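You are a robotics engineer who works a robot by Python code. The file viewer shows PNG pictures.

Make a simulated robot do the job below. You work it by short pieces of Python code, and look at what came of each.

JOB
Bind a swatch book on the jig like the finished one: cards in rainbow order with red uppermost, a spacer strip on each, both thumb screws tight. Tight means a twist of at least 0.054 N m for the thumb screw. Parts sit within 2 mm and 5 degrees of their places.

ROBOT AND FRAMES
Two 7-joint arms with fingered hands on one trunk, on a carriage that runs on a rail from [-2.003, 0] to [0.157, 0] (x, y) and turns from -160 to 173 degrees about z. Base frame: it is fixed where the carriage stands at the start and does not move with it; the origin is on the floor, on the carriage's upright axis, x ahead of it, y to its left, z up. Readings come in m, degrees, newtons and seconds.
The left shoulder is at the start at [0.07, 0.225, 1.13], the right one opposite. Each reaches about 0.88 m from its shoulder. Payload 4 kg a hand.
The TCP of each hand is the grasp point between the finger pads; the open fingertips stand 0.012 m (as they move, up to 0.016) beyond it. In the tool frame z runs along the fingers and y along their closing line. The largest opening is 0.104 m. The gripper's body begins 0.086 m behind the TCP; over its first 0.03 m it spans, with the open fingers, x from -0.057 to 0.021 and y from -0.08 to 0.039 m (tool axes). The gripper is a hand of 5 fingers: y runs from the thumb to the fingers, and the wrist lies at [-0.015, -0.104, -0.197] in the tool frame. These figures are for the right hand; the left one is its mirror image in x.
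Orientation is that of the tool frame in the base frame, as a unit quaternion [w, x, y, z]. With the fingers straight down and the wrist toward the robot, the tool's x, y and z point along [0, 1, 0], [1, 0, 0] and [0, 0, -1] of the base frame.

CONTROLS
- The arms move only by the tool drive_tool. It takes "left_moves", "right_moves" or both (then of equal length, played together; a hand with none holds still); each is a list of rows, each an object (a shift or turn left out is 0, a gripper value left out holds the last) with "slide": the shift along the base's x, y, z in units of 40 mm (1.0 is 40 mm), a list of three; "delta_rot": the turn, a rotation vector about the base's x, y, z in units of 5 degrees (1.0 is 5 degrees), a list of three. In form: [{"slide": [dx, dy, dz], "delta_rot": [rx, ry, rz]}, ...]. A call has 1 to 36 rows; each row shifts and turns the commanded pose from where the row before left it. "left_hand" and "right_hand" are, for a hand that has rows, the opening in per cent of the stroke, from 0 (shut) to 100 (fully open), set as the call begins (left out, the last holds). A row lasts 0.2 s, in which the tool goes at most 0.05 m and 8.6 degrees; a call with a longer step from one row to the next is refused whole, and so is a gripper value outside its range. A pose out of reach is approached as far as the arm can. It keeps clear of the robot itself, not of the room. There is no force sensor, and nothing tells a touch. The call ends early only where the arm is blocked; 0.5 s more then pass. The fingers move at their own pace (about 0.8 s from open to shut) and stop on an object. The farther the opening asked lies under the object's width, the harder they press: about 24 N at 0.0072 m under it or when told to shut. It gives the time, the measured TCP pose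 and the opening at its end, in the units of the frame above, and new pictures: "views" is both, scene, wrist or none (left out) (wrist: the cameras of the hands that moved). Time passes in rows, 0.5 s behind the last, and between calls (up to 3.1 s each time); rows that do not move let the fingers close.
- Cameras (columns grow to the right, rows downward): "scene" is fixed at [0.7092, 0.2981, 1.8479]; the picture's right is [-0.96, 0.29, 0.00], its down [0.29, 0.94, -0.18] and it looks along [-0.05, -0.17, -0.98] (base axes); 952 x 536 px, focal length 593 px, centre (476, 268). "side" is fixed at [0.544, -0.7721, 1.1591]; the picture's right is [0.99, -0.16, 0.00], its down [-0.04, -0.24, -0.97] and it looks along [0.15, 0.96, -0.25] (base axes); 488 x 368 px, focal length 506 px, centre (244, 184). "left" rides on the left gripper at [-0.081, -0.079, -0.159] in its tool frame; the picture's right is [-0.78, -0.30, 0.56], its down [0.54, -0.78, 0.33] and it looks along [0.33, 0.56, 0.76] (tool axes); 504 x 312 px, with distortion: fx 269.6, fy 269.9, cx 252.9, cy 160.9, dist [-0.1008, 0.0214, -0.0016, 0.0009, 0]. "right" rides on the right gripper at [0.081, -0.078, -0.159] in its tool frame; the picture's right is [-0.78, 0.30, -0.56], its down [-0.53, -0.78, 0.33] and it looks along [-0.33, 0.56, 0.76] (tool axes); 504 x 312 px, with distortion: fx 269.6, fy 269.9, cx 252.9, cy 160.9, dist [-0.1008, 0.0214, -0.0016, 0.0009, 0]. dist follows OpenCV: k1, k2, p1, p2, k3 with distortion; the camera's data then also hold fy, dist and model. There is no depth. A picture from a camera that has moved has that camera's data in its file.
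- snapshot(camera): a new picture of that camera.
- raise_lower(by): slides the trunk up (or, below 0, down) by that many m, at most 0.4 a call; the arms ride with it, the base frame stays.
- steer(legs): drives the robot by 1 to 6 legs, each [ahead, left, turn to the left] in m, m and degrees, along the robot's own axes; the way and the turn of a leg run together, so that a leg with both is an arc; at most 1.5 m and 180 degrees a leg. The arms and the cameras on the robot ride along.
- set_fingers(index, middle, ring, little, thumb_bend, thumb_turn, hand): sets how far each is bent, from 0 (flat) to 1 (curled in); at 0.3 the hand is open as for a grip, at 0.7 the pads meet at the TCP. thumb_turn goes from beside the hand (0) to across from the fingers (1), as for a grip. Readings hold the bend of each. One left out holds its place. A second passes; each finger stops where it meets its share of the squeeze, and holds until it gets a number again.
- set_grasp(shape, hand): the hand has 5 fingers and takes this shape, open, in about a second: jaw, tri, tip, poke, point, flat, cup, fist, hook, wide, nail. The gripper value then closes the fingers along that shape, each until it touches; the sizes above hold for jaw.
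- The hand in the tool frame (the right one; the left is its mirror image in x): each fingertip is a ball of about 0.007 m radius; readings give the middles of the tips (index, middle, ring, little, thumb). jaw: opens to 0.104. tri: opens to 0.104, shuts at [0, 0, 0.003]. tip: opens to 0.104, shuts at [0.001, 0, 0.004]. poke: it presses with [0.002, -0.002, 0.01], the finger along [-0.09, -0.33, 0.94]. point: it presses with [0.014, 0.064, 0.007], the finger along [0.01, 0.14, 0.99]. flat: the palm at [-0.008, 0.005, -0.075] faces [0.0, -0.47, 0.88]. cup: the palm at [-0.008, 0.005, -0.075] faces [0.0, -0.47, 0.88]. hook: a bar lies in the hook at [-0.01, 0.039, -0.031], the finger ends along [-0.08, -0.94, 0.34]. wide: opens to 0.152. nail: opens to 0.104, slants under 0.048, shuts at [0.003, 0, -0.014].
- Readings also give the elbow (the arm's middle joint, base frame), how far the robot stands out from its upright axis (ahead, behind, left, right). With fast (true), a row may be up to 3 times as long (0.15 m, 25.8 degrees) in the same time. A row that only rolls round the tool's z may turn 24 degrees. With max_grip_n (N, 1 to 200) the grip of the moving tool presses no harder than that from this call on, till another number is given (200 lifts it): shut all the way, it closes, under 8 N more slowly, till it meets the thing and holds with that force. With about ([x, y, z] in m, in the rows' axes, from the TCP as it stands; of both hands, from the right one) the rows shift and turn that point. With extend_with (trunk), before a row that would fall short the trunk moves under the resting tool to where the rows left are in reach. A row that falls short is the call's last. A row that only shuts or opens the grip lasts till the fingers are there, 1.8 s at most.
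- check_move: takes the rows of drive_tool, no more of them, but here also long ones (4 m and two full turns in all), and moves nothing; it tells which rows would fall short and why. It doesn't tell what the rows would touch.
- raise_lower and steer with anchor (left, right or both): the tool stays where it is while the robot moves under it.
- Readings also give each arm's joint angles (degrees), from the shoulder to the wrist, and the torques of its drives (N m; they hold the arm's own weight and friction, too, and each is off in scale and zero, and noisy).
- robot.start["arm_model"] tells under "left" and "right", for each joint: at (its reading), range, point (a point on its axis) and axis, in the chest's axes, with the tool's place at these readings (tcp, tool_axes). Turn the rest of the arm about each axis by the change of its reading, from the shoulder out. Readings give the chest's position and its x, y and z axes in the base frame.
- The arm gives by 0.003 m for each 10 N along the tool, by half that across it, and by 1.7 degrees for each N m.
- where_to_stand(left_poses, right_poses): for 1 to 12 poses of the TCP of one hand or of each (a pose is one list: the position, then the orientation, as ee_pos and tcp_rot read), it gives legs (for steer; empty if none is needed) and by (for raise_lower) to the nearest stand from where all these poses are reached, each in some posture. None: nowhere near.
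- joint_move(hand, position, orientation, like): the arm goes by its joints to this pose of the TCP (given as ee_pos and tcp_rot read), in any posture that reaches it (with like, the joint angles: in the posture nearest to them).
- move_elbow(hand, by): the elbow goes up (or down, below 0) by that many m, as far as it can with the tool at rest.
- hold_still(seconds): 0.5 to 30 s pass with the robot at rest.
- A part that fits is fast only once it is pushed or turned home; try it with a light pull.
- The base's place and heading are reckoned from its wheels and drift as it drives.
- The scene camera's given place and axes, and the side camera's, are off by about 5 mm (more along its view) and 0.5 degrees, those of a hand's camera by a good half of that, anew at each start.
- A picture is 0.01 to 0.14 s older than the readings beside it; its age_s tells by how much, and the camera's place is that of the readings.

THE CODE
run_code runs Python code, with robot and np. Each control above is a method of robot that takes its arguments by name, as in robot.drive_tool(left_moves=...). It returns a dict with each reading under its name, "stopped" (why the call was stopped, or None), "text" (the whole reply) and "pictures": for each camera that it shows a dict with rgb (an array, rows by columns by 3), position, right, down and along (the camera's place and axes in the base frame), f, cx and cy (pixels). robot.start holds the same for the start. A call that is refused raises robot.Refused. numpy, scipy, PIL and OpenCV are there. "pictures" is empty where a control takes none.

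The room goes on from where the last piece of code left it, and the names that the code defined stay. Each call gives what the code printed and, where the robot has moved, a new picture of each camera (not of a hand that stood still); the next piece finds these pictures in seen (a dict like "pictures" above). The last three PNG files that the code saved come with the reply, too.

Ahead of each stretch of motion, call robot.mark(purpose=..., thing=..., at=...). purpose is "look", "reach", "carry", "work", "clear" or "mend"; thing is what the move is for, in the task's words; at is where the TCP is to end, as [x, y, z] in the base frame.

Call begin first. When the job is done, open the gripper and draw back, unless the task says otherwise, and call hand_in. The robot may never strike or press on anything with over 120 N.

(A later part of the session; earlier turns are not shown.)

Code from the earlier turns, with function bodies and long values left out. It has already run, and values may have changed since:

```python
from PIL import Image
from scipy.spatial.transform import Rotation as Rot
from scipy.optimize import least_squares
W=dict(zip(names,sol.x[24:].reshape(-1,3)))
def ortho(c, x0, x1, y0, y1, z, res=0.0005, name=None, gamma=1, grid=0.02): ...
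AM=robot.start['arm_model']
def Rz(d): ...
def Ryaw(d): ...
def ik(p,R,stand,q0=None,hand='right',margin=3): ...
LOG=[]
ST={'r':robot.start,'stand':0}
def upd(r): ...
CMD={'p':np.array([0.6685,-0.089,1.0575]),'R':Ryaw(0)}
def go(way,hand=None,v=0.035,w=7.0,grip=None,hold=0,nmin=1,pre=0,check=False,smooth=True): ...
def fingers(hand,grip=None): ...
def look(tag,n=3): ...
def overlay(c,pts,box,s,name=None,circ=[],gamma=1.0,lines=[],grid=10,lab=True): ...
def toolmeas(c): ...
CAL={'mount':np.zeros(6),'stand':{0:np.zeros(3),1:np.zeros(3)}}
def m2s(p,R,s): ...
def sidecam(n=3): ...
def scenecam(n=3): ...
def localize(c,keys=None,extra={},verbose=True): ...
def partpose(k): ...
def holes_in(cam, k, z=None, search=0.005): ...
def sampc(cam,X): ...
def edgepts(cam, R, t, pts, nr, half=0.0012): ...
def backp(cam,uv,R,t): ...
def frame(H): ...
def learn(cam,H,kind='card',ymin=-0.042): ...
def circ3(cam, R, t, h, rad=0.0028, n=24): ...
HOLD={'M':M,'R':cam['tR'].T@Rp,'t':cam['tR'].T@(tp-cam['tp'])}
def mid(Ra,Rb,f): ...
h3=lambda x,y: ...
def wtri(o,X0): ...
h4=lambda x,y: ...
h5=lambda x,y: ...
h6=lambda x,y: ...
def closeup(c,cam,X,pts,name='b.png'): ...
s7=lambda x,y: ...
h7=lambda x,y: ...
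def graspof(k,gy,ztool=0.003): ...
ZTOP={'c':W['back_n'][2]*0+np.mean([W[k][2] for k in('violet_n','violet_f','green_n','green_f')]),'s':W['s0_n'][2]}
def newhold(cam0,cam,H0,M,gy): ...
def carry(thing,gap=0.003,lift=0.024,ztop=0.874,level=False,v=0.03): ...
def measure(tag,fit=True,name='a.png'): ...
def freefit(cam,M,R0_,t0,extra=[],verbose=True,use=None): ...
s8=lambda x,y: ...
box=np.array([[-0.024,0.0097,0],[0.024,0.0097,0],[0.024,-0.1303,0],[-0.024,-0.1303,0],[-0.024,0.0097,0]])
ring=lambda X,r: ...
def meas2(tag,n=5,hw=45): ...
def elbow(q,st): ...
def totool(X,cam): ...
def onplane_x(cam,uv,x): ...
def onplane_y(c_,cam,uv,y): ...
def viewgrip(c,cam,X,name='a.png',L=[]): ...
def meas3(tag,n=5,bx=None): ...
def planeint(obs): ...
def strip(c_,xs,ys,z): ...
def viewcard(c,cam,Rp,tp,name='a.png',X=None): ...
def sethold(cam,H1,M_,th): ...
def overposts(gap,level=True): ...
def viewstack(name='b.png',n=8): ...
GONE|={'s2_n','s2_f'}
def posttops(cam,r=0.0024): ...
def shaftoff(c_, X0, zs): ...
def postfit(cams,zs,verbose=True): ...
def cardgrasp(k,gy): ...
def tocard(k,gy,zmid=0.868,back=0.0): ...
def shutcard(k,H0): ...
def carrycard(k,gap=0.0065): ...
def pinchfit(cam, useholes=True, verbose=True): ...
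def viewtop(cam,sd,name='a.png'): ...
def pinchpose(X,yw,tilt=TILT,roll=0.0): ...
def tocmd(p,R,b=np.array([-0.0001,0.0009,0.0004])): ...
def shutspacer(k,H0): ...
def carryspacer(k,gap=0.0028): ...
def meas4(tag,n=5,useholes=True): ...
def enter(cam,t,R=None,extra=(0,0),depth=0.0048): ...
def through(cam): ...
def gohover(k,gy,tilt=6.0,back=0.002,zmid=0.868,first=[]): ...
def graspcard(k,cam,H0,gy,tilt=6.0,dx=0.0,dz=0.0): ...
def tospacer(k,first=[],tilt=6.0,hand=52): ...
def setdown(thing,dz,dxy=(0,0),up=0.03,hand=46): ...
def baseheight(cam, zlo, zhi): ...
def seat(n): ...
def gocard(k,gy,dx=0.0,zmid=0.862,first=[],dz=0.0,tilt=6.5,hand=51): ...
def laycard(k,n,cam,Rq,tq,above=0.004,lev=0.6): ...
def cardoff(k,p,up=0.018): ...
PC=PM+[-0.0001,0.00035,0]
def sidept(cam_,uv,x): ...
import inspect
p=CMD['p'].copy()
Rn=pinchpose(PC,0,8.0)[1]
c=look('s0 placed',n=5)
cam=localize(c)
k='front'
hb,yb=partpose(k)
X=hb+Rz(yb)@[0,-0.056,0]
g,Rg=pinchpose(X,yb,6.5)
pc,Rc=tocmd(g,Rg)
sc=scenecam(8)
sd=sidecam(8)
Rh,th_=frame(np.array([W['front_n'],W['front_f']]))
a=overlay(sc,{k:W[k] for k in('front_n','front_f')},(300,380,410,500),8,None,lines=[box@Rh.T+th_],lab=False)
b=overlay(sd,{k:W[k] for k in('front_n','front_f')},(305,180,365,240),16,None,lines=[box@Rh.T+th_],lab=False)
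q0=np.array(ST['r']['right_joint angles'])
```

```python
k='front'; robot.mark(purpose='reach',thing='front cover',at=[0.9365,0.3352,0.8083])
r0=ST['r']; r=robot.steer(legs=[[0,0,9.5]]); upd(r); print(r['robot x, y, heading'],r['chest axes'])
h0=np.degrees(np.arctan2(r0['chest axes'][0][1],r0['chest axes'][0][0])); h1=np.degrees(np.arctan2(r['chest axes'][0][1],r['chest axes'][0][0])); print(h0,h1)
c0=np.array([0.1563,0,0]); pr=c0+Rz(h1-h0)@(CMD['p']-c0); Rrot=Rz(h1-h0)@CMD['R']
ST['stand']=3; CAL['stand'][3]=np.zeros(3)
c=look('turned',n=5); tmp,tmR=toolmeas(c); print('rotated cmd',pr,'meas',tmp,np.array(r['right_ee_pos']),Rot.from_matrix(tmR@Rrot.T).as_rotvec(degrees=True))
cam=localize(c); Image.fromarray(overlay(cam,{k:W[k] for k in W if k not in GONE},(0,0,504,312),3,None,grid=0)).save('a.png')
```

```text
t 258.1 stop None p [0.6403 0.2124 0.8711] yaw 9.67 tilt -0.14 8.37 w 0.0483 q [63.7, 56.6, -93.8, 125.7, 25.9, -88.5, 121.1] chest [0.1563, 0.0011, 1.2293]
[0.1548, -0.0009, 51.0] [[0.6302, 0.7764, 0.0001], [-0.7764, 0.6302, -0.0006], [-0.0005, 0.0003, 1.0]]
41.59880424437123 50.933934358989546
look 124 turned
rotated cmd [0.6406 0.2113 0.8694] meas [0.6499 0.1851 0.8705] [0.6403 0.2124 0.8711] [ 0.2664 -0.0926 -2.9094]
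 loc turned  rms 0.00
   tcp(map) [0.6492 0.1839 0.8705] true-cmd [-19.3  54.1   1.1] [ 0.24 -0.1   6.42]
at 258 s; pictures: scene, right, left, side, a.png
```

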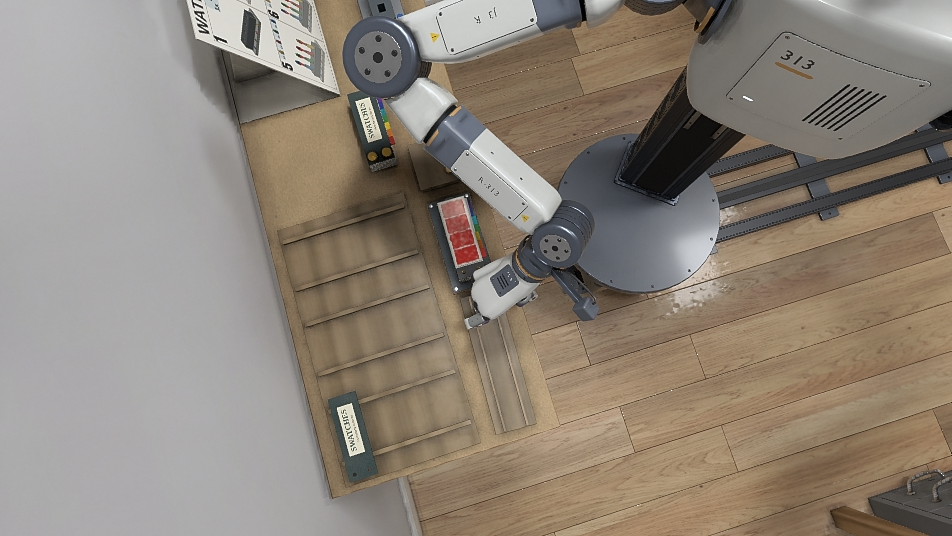

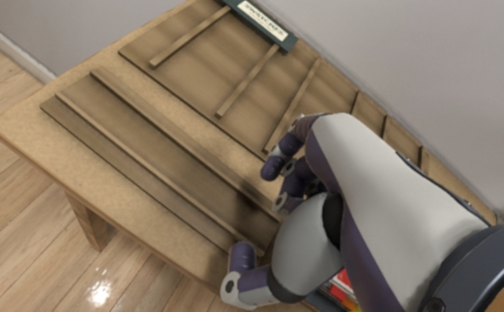

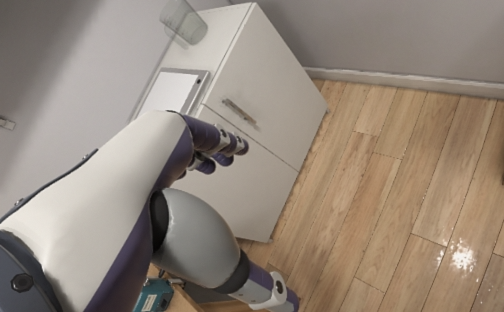

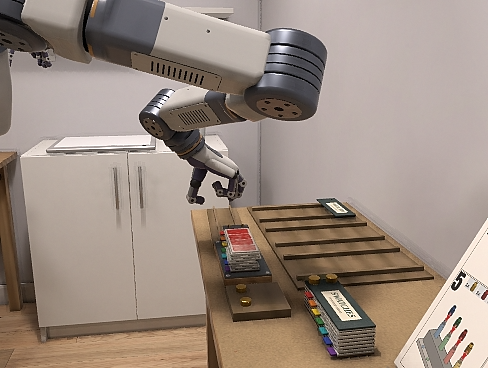

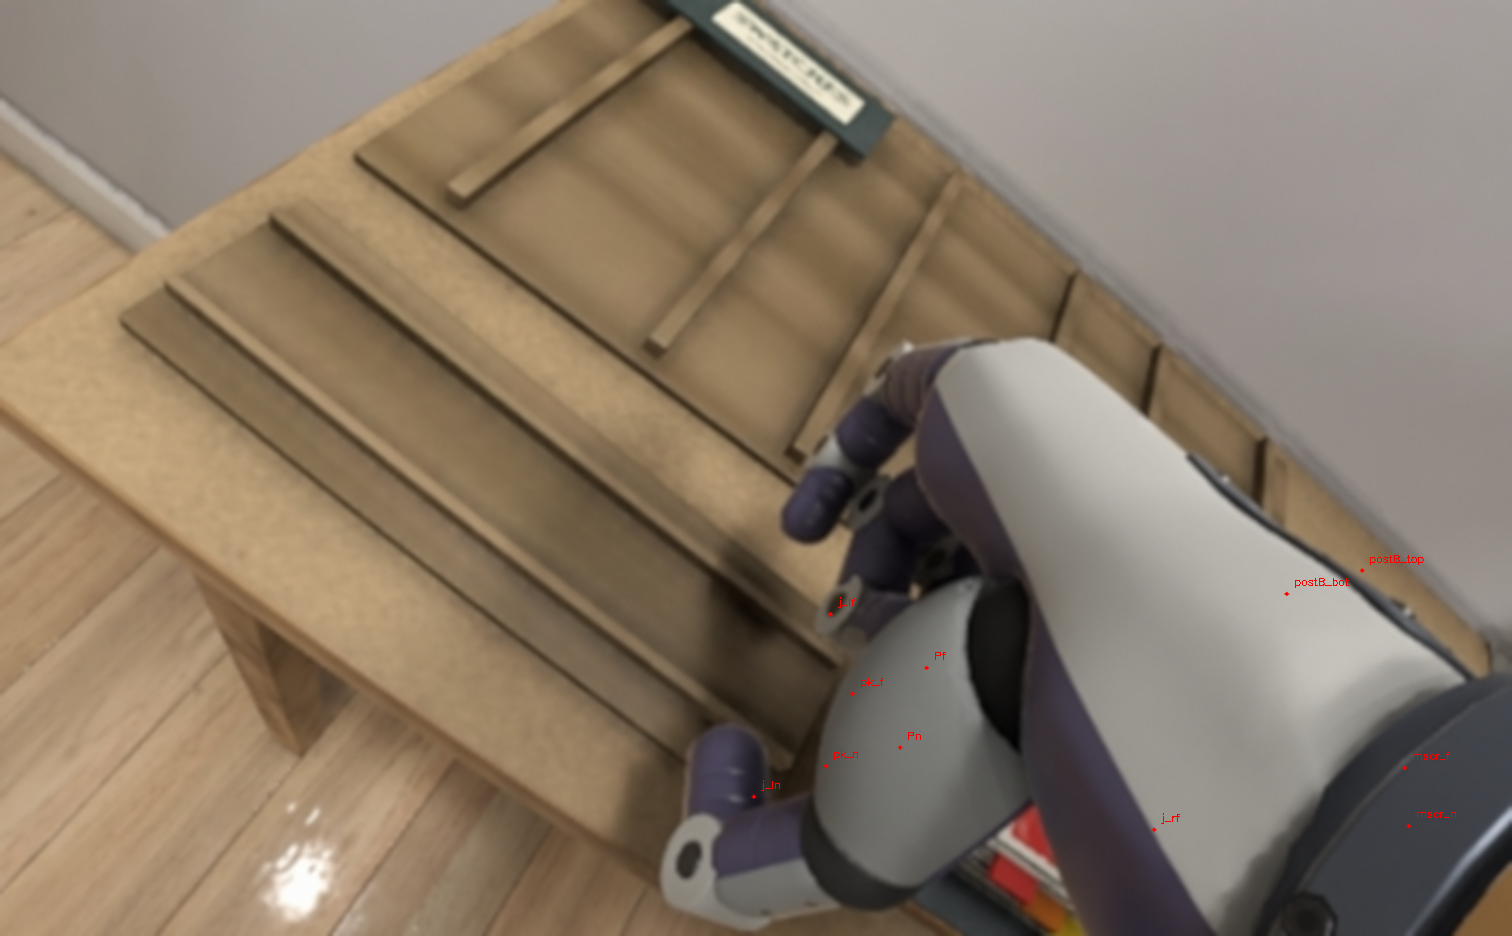

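```python
CMD['p']=c0+Rz(9.42)@(CMD['p']-c0); CMD['R']=Rz(9.42)@CMD['R']; LOG.pop()
SC_red=scenecam(10); SD_red=sidecam(10)
k='front'; hb,yb=partpose(k); X=hb+Rz(yb)@[0,-0.056,0]; g,Rg=pinchpose(X,yb,6.5); pc,Rc=tocmd(g,Rg,np.array([0.0,0.0009,0.0003]))
h=pc+[-0.003,0,0.018]
way=[(np.array([0.79,0.28,0.866]),Rc),(h+[-0.012,-0.004,0.014],Rc),(h+[0,0,0.004],Rc),(h,Rc)]
go(way,v=0.04,check=True)
go(way,v=0.04,hand=51)
c=look('hover front',n=6); cam=localize(c); H0=holes_in(cam,k); print(1000*(H0-[W['front_n'],W['front_f']])); viewcard(c,cam,*frame(H0))
Image.fromarray(np.clip(c['rgb'],0,255).astype(np.uint8)).resize((1512,936),Image.BICUBIC).save('b.png')
```

```text
every row is in reach
right fingertips at the last pose, as now bent (base frame): [[0.965, 0.335, 0.841], [0.93, 0.321, 0.872], [0.928, 0.304, 0.878], [0.927, 0.292, 0.884], [0.902, 0.334, 0.841]]
t 260.6 stop None p [0.9335 0.3362 0.8258] yaw 1.14 tilt 0.09 6.97 w 0.0535 q [68.7, 30.7, -85.8, 42.0, 45.7, -53.2, 81.7] chest [0.1566, 0.0003, 1.2313]
   rows 12 meas-cmd mm [-0.0372  1.0647 -0.5831]
look 124 hover front
 loc hover front front_f rms 0.02
   tcp(map) [0.9335 0.3362 0.8263] true-cmd [-0.1  1.  -0.1] [0.3  0.06 0.18]
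   hole [0.9219 0.3922 0.818 ] r 3.00 e 0.14 con 2.4
   hole [0.948  0.3926 0.818 ] r 2.85 e 0.06 con 4.4
   spacing 26.09 yaw 0.95
[[-0.2312  0.187   0.    ]
 [-0.1469  0.2076  0.    ]]
at 261 s; pictures: scene, right, side, a.png, b.png
```

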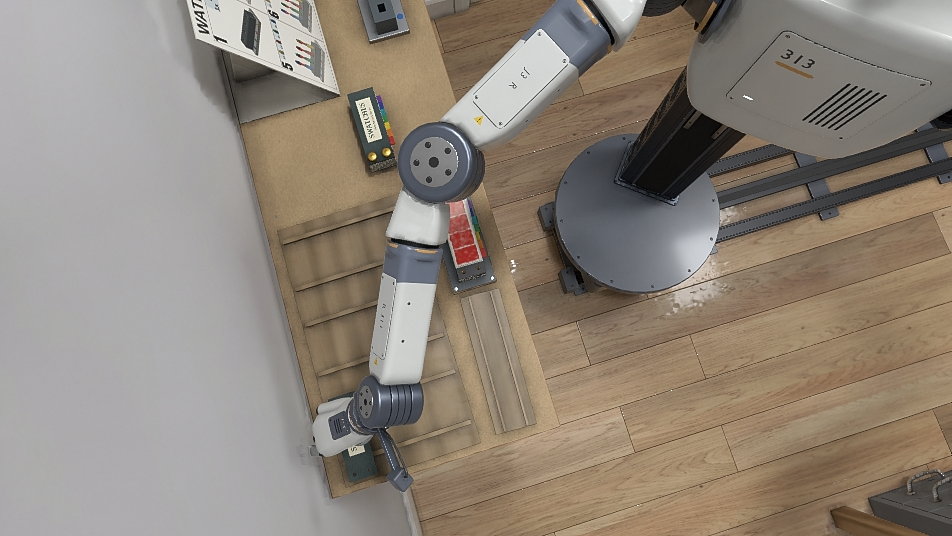

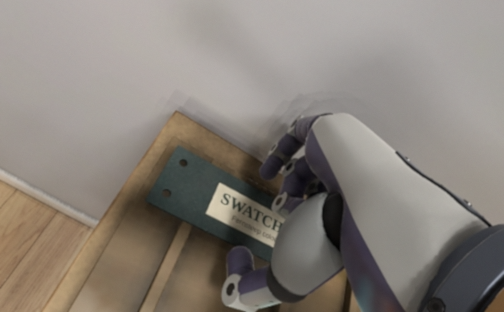

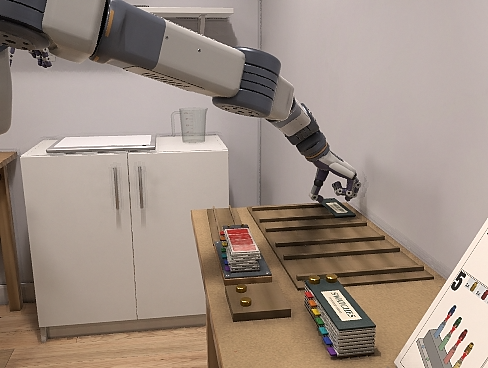

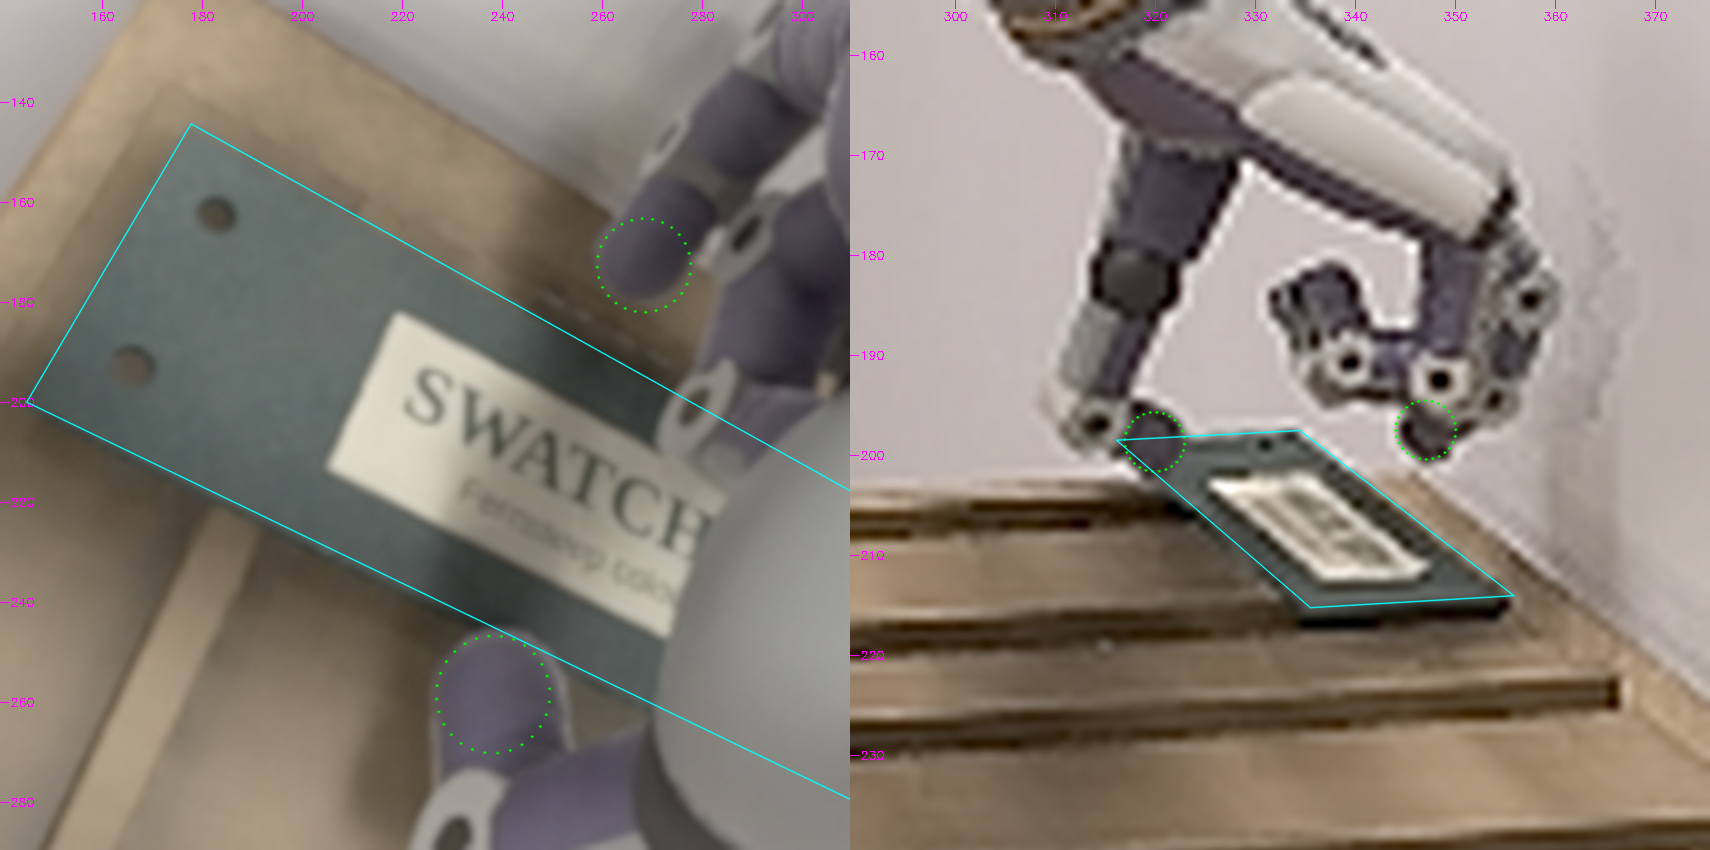

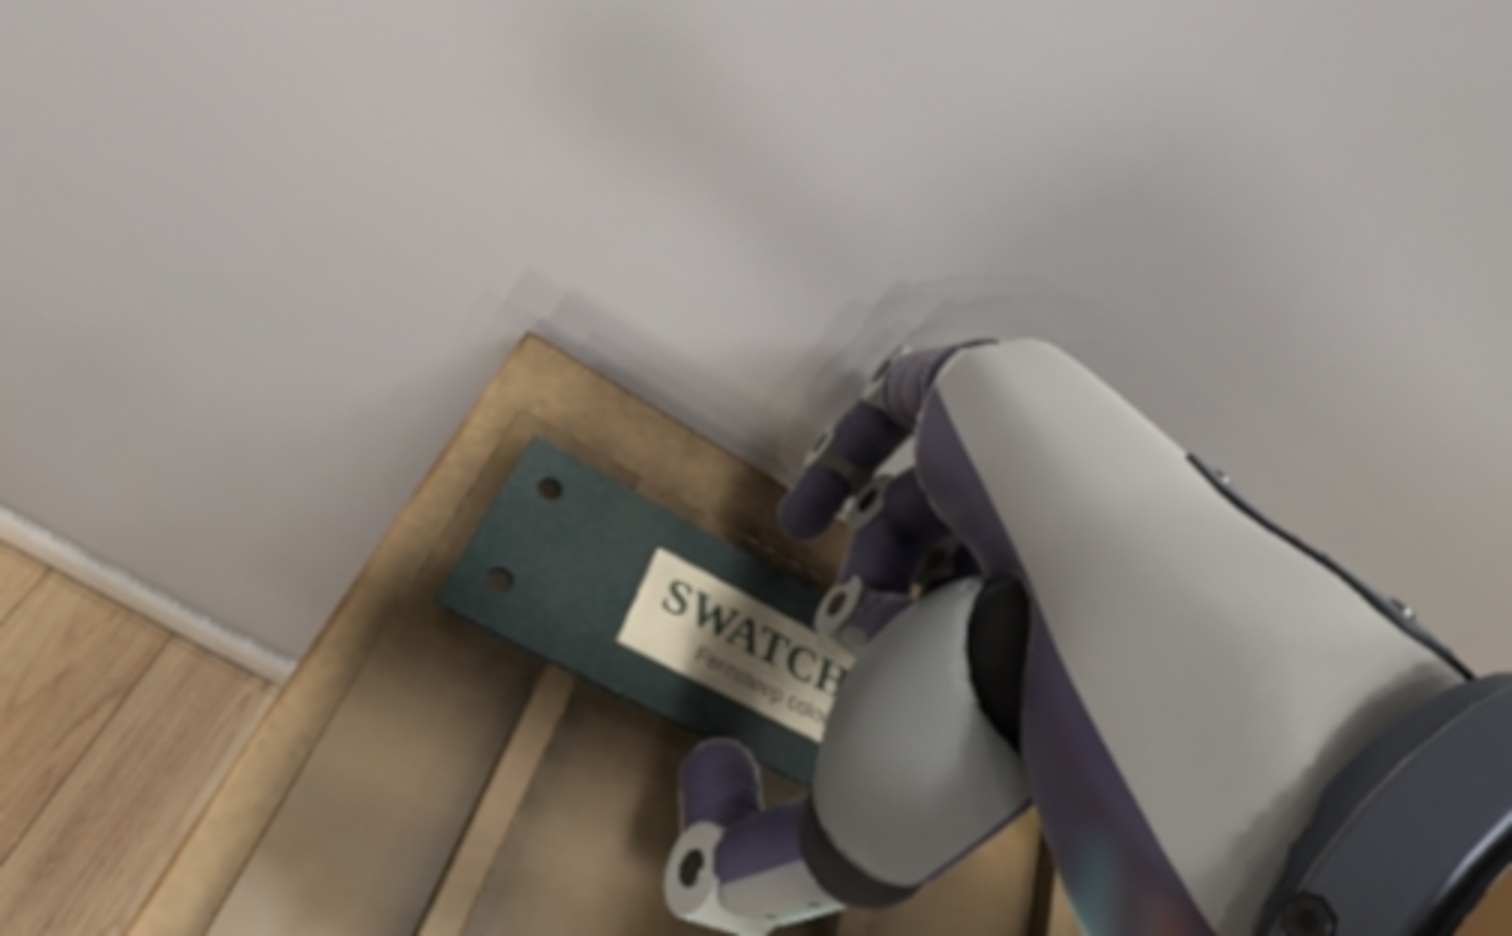

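```python
Hh=H0.copy(); cam_h=cam
Rh,hc=frame(H0); yw=np.degrees(np.arctan2(Rh[1,0],Rh[0,0])); X=hc+Rh@[0,-0.0555,0]; X[2]=0.8177; tgt,Rg=pinchpose(X,yw,6.5)
off=0.5*(m2s(cam['tp'],cam['tR'],CAL['stand'][ST['stand']])[0]-CMD['p'])+0.5*np.array([0,0.0009,0.0]); pc,R1=tocmd(tgt,Rg,off)
go([(pc+[0,0,0.010],R1),(pc,R1)],nmin=4)
c=look('at front',n=8); cam=localize(c); e=1000*(cam['tp']-tgt); H1=holes_in(cam,H0); print('   off mm',np.round(e,2),'card moved',np.round(1000*(H1-H0)[:,:2],2).tolist())
viewcard(c,cam,*frame(H1),name='b.png'); cam_at=cam; H_at=H1.copy()
Rh,hc=frame(H1); ortho(cam,hc[0]-0.035,hc[0]+0.035,hc[1]-0.085,hc[1]+0.018,0.818,res=0.0001,name='a.png',gamma=0.7,grid=0.01);
```

```text
t 261.8 stop None p [0.938  0.3359 0.8082] yaw 1.14 tilt 0.09 6.97 w 0.0535 q [67.2, 28.2, -85.3, 36.8, 45.7, -50.3, 80.3] chest [0.1567, 0.0002, 1.2313]
   rows 4 meas-cmd mm [ 1.5852  0.1251 -0.2497]
look 125 at front
 loc at front front_f rms 0.01
   tcp(map) [0.9367 0.3365 0.8083] true-cmd [ 0.2  0.7 -0.2] [0.3  0.03 0.18]
   hole [0.922  0.3921 0.818 ] r 3.05 e 0.15 con 2.9
   hole [0.9481 0.3924 0.818 ] r 2.81 e 0.05 con 5.1
   spacing 26.10 yaw 0.84
   off mm [ 0.28 -0.24 -0.17] card moved [[0.07, -0.1], [0.08, -0.14]]
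at 262 s; pictures: scene, right, side, b.png, a.png
```

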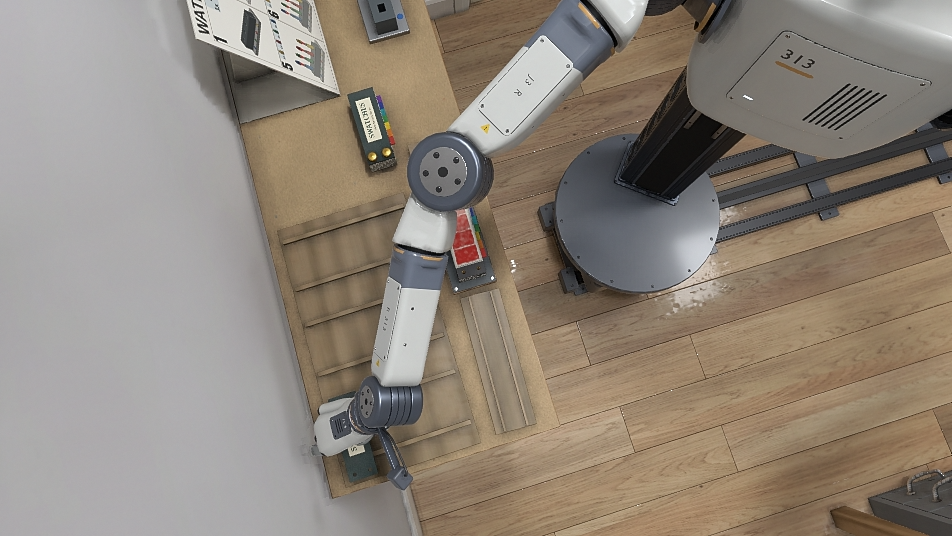

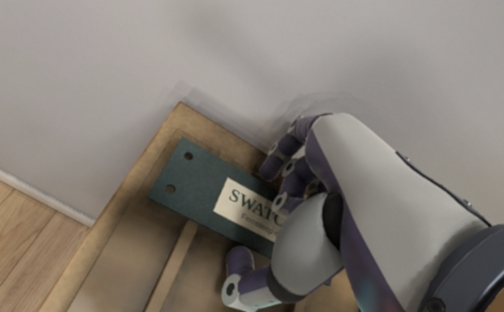

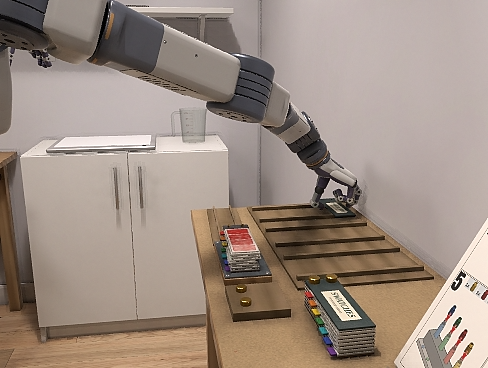

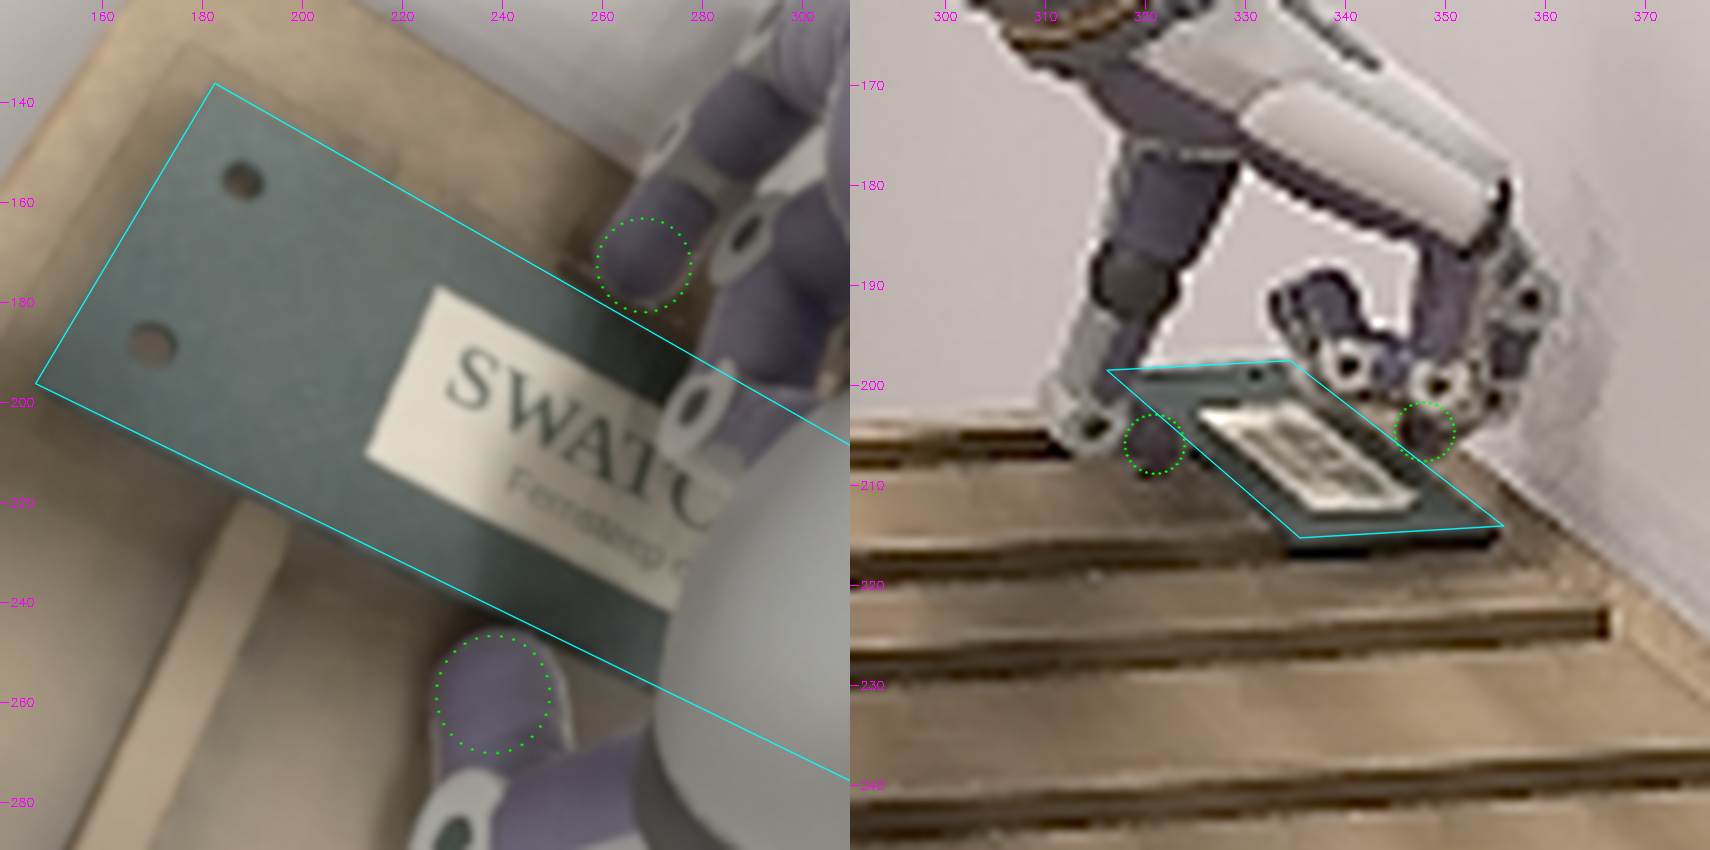

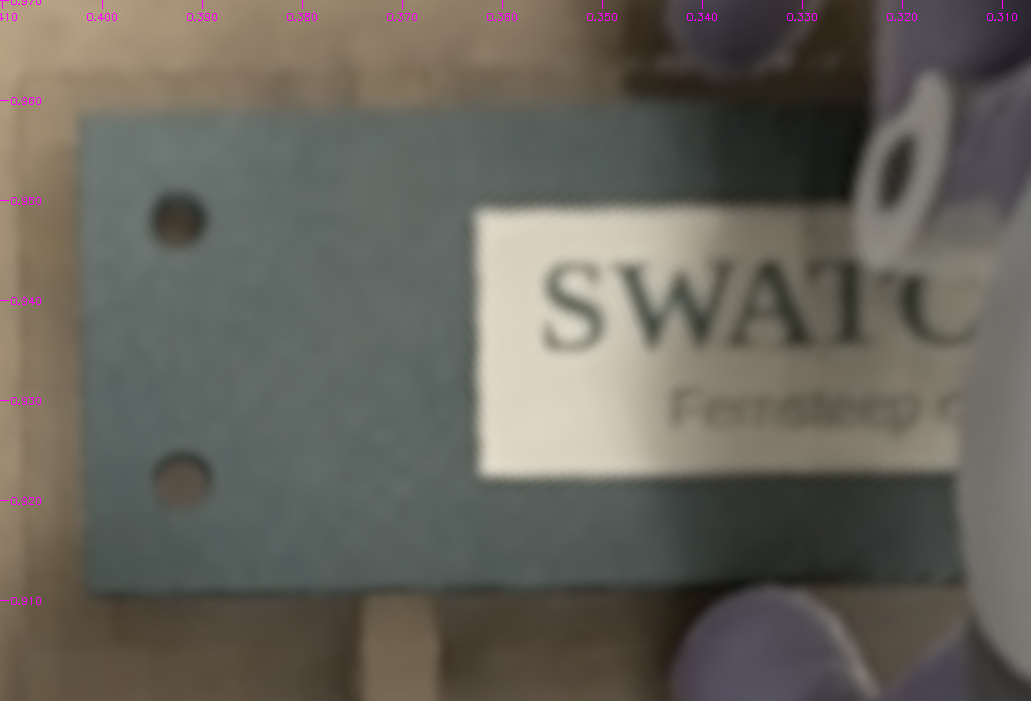

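```python
from scipy.ndimage import gaussian_filter
Mf=learn(cam_at,H_at,'card',-0.042); Ra,ta=frame(H_at)
TX,TY=np.meshgrid(np.arange(-0.018,0.0181,0.0004),np.arange(-0.064,-0.025,0.0004)); TP=np.c_[TX.ravel(),TY.ravel(),0*TX.ravel()]
def tmpl(cam,R,t):
    v=np.log(sampc(cam,(TP@R.T+t)[None])[0].mean(-1).clip(3,None)+8).reshape(TX.shape); return (gaussian_filter(v,0.8)-gaussian_filter(v,4))[3:-3,3:-3].ravel()
T0=tmpl(cam_at,Ra,ta)
def coverfit(cam,useholes=True,verbose=True,wide=True):
    M_=Mf; R0_=cam['tR']@HOLD['R']; t0=cam['tp']+cam['tR']@HOLD['t']; piv=cam['tp']+cam['tR']@np.array([0.001,0,HOLD['t'][2]+0.001])
    def pose(x): Q=Rot.from_rotvec(x[3:]).as_matrix(); return Q@R0_,piv+Q@(t0-piv)+x[:3]
    sig=np.array([0.0008,0.0006,0.0008,0.15,0.03,0.03])
    def ph(x):
        v=tmpl(cam,*pose(x)); return (v*(v@T0)/(v@v)-T0)/0.03*0.15
    best=min((least_squares(lambda x:np.r_[ph(x),x/sig],np.array([0,0,-0.0003,np.radians(a),0,0]),x_scale=1e-3,diff_step=None,loss='soft_l1') for a in((-8,-3,2) if wide else (0,))),key=lambda s:s.cost)
    x=best.x; R,t=pose(x)
    if verbose: print('   label fit',np.round(1000*(t-PC),2),'rot',np.round(Rot.from_matrix(R).as_rotvec(degrees=True),2),'slip',np.round(1000*x[:3],2),'cost %.1f'%best.cost)
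    for it in range(3):
        R,t=pose(x); E={}
        for k,(pts_,ax) in M_['edges'].items():
            nr=np.zeros_like(pts_); nr[:,ax]=1; uv,g=edgepts(cam,R,t,pts_,nr,half=0.0008); E[k]=(uv,np.clip(g,0.05,1))
        hs=[circ3(cam,R,t,h) for h in M_['holes']]; Hu=np.array([h[0] for h in hs]); hsig=np.array([max(0.0001,2*h[2],abs(h[1]-0.0028)) if useholes else 1 for h in hs])
        def f(x,parts=False):
            R,t=pose(x); r=[((backp(cam,Hu,R,t)-M_['holes'])[:,:2]/hsig[:,None]).ravel()]; d={}
            for k,(uv,w) in E.items():
                pts_,ax=M_['edges'][k]; e=backp(cam,uv,R,t)[:,ax]-pts_[:,ax]; m=np.median(e); d[k]=e; r.append(w*(e-m)/0.0003); r.append([m/0.0002])
            return d if parts else np.concatenate(r+[x/sig,ph(x)])
        x=least_squares(f,x,loss='soft_l1',x_scale=1e-3).x
    R,t=pose(x)
    if verbose: print('   cover fit',np.round(1000*(t-PC),2),'rot',np.round(Rot.from_matrix(R).as_rotvec(degrees=True),2),'slip mm',np.round(1000*x[:3],2),[('%.2f/%.2f'%(h[1]*1000,h[2]*1000)) for h in hs],np.round(1000*(backp(cam,Hu,R,t)-M_['holes'])[:,:2],2).tolist(),{k:'%.2f~%.2f'%(1000*np.median(e),1000*e.std()) for k,e in f(x,True).items()})
    return R,t
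sethold(cam_h,Hh,Mf,0.003); Rq,tq=coverfit(cam_h); print(tq-Hh.mean(0))
fingers(0,5); GONE.update({'front_n','front_f'})
c=look('front gripped',n=6); cam=localize(c); H1=holes_in(cam,H_at); sethold(cam,H1,Mf,0.003); Rq,tq=coverfit(cam); print(1000*(tq-ta)); viewcard(c,cam,Rq,tq)
```

```text
edge far 24.00 mm slope -0.00 deg rms 0.08
   edge near -23.91 mm slope -0.07 deg rms 0.08
   edge end 10.06 mm slope -0.23 deg rms 0.12
   hold [0.0548 0.0026 0.015 ]
   label fit [266.85 265.09 -37.51] rot [-0.36 -0.55  0.81] slip [-0.21 -0.11  0.17] cost 44.5
   cover fit [266.78 265.14 -37.19] rot [-0.2  -0.41  0.8 ] slip mm [-0.3  -0.04  0.34] ['3.00/0.14', '2.84/0.06'] [[0.19, -0.02], [0.07, 0.05]] {'far': '0.04~0.08', 'near': '0.12~0.08', 'end': '0.02~0.12'}
[-0.0002 -0.      0.0002]
t 262.7 stop None p [0.938  0.3356 0.8087] yaw 1.14 tilt 0.01 7.05 w 0.042 q [67.3, 28.2, -85.3, 36.9, 45.7, -50.3, 80.4] chest [0.1565, 0.0001, 1.2313]
   tips [[0.0008, 0.028, -0.0136], [-0.0091, -0.0036, -0.0484], [-0.0247, -0.0068, -0.0563], [-0.0361, -0.0078, -0.0627], [0.0004, -0.0295, -0.0155]] [0.63, 0.94, 0.96, 0.97, 0.41, 1.0]
look 126 front gripped
 loc front gripped  rms 0.00
   tcp(map) [0.937  0.336  0.8087] true-cmd [0.6 0.2 0.3] [ 0.33 -0.01  0.16]
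   hole [0.9229 0.3916 0.818 ] r 3.03 e 0.11 con 3.0
   hole [0.9489 0.392  0.818 ] r 2.80 e 0.04 con 5.2
   spacing 25.99 yaw 0.85
   hold [ 0.0565 -0.     -0.0025]
   label fit [267.99 264.52 -37.53] rot [-0.08 -0.05  0.91] slip [ 0.15 -0.04 -0.09] cost 27.7
   cover fit [267.96 264.53 -37.51] rot [-0.09 -0.01  0.93] slip mm [ 0.13 -0.03 -0.06] ['3.03/0.11', '2.80/0.04'] [[0.06, 0.04], [-0.03, 0.0]] {'far': '0.01~0.07', 'near': '0.02~0.06', 'end': '0.05~0.11'}
[ 0.8926 -0.5079 -0.1424]
at 263 s; pictures: scene, right, side, a.png
```

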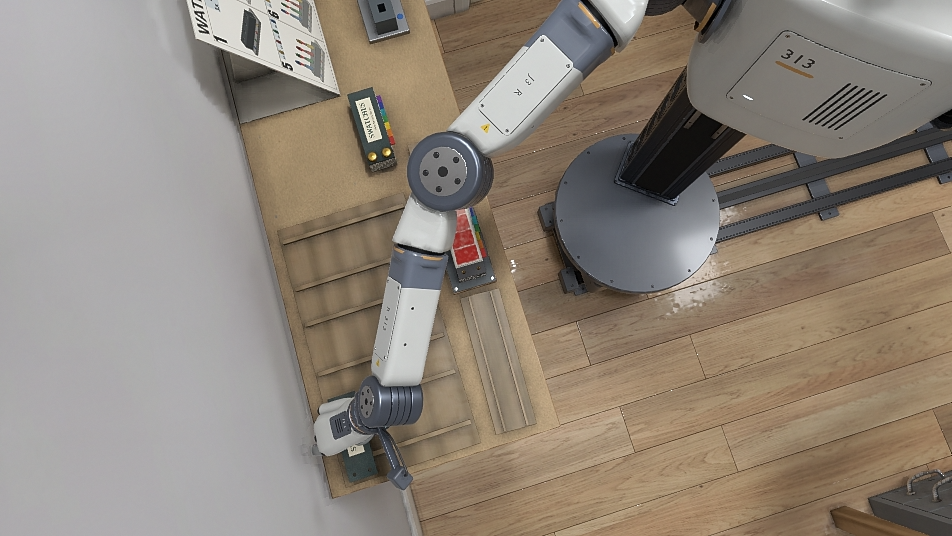

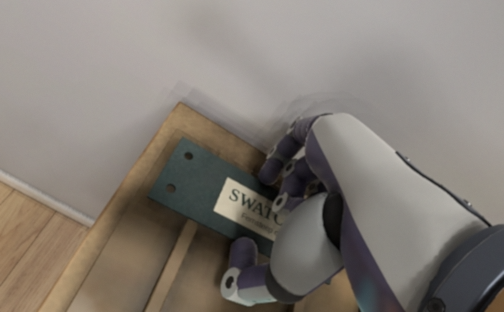

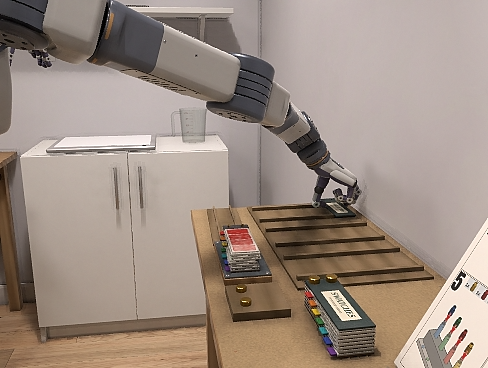

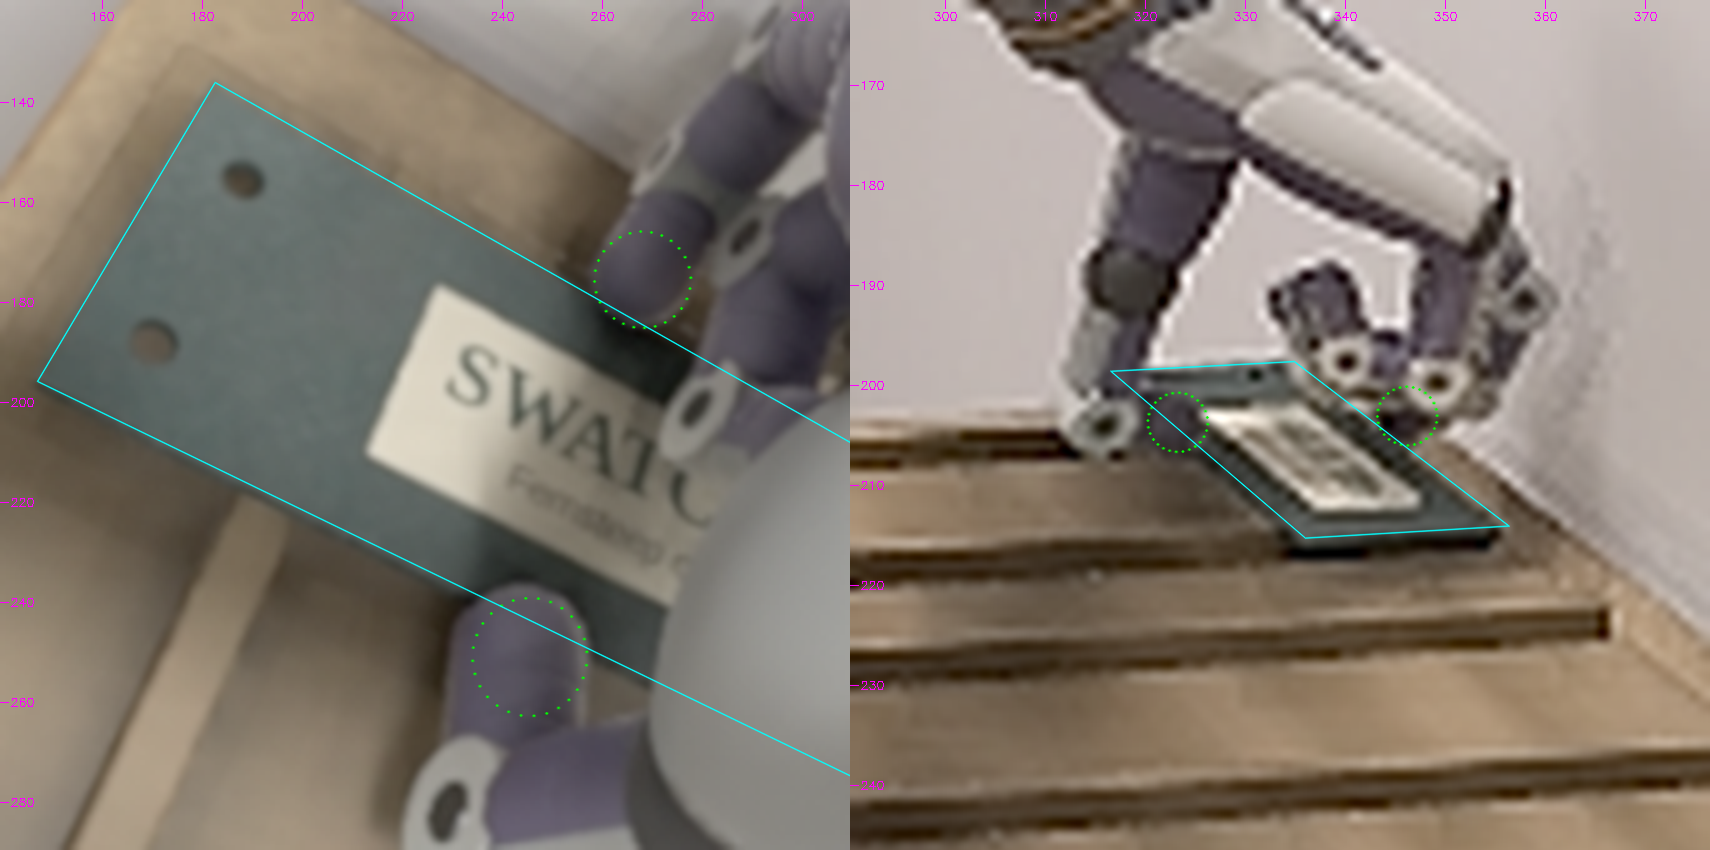

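```python
src=inspect.getsource(coverfit).replace("piv=cam['tp']+cam['tR']@np.array([0.001,0,HOLD['t'][2]+0.001])","piv=cam['tp']+cam['tR']@QP"); exec(src); SRC_coverfit=src
HOLD['R']=cam['tR'].T@Rq; HOLD['t']=cam['tR'].T@(tq-cam['tp'])
robot.mark(purpose='carry',thing='front cover',at=[0.668,0.071,0.847])
p=CMD['p'].copy(); go([(p+[-0.0003,0,0.006],CMD['R']),(p+[-0.001,0,0.015],CMD['R']),(p+[-0.006,-0.003,0.028],CMD['R'])],v=0.009)
print(ST['r']['right_fingertips'])
c=look('front lifted',n=5); cam=localize(c); Rq,tq=coverfit(cam); viewcard(c,cam,Rq,tq)
```

```text
t 264.0 stop None p [0.9314 0.3333 0.836 ] yaw 1.06 tilt 0.02 7.06 w 0.0418 q [69.0, 32.5, -84.8, 45.9, 44.4, -55.4, 82.7] chest [0.1566, 0.0001, 1.2313]
   rows 5 meas-cmd mm [ 0.9852  0.5251 -0.4497]
[[0.0028, 0.0279, -0.0139], [-0.0087, -0.0032, -0.0568], [-0.0249, -0.0044, -0.063], [-0.0356, -0.0056, -0.0689], [0.0002, -0.0288, -0.0139]]
look 127 front lifted
 loc front lifted  rms 0.00
   tcp(map) [0.9309 0.3333 0.8368] true-cmd [0.5 0.6 0.3] [ 0.35 -0.    0.1 ]
   label fit [261.8  261.96 -12.59] rot [-2.97 -0.27  1.25] slip [ 0.22  0.16 -0.33] cost 39.5
   cover fit [261.78 261.95 -12.63] rot [-3.01 -0.25  1.28] slip mm [ 0.24  0.16 -0.34] ['2.93/0.11', '2.76/0.04'] [[0.16, 0.09], [-0.04, -0.02]] {'far': '-0.04~0.08', 'near': '0.04~0.13', 'end': '0.06~0.07'}
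at 264 s; pictures: scene, right, side, a.png
```

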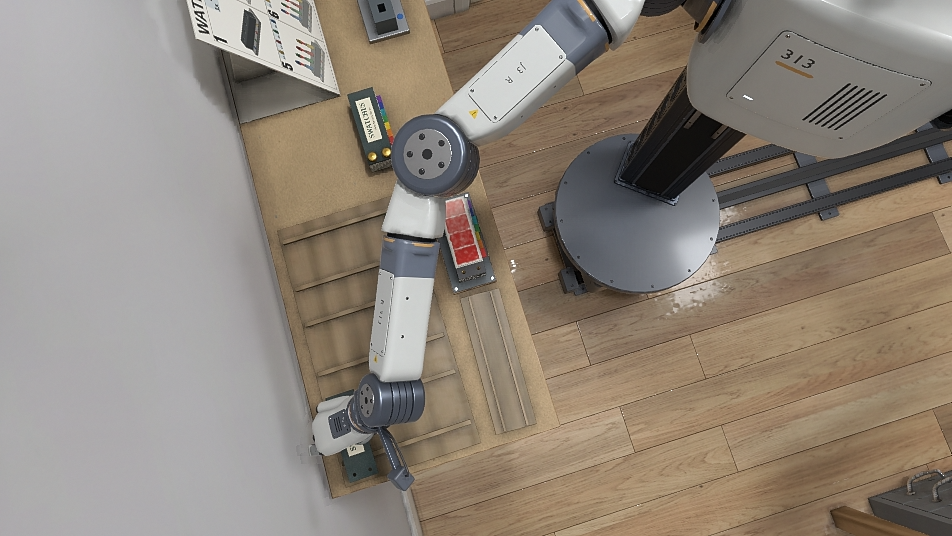

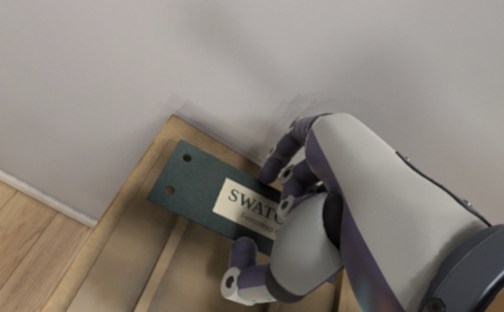

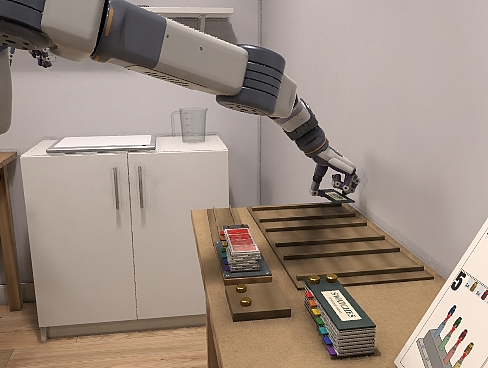

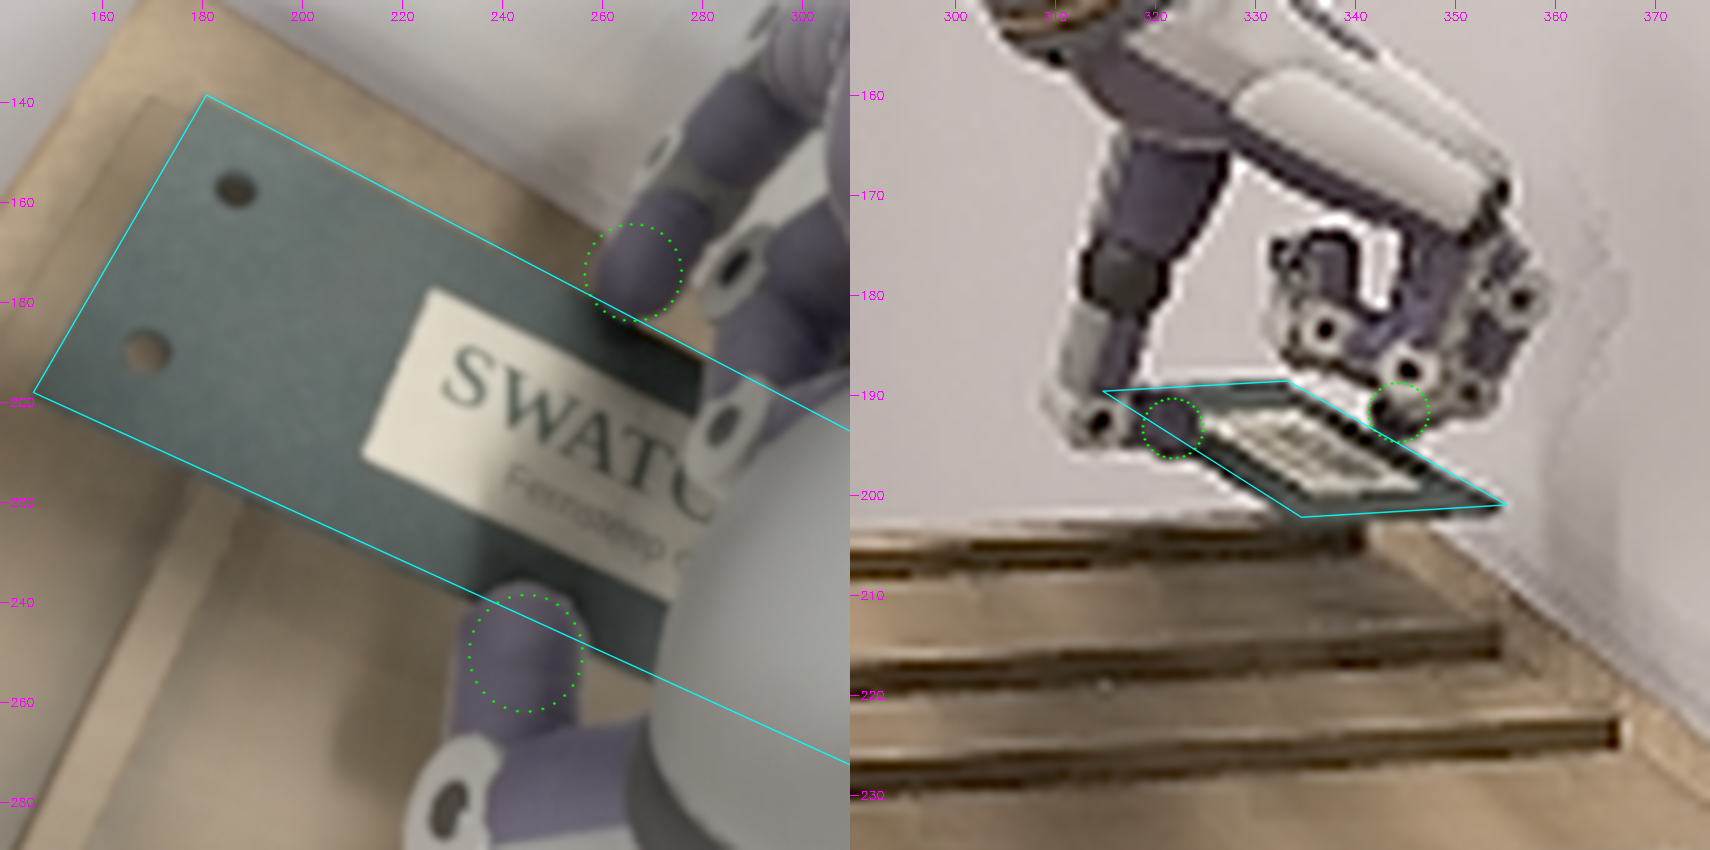

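```python
HOLD['R']=cam['tR'].T@Rq; HOLD['t']=cam['tR'].T@(tq-cam['tp']); JY=-0.2
pc,Rc=overposts(0.008); p=CMD['p'].copy(); u=(pc-p)*[1,1,0]; u/=np.linalg.norm(u); print(pc)
go([(p+0.03*u+[0,0,0.02],Rc),((p+pc)/2*[1,1,0]+[0,0,0.878],Rc),(pc-0.012*u+[0,0,0.015],Rc),(pc+[0,0,0.006],Rc),(pc,Rc)],v=0.038)
print(ST['r']['right_fingertips'])
c=look('front over posts',n=6); cam=localize(c); Rq,tq=coverfit(cam); viewcard(c,cam,Rq,tq)
```

```text
[0.668  0.0711 0.8568]
t 267.1 stop None p [0.6692 0.0704 0.8568] yaw -0.15 tilt 0.18 10.23 w 0.0419 q [51.5, 80.7, -93.1, 136.5, 15.9, -79.0, 129.1] chest [0.1562, -0.0009, 1.2279]
   rows 14 meas-cmd mm [ 1.1713 -0.6582  0.0046]
[[0.0028, 0.0279, -0.0139], [-0.0087, -0.0032, -0.0568], [-0.0247, -0.0049, -0.0646], [-0.0356, -0.0056, -0.0689], [0.0002, -0.0288, -0.0139]]
look 128 front over posts
 loc front over posts j_lf j_ln rms 0.04
   tcp(map) [0.6688 0.0708 0.8572] true-cmd [ 0.8 -0.2  0.4] [ 0.25 -0.06  0.22]
   label fit [ 1.11 -0.92  7.81] rot [-2.4   0.02 -0.04] slip [ 0.12  0.12 -0.53] cost 39.0
   cover fit [ 1.03 -0.89  8.06] rot [-2.23  0.08  0.01] slip mm [ 0.08  0.14 -0.45] ['2.81/0.31', '2.72/0.03'] [[0.05, 0.16], [0.03, 0.05]] {'far': '-0.06~0.06', 'near': '-0.05~0.26', 'end': '-0.18~0.25'}
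at 267 s; pictures: scene, right, side, a.png
```

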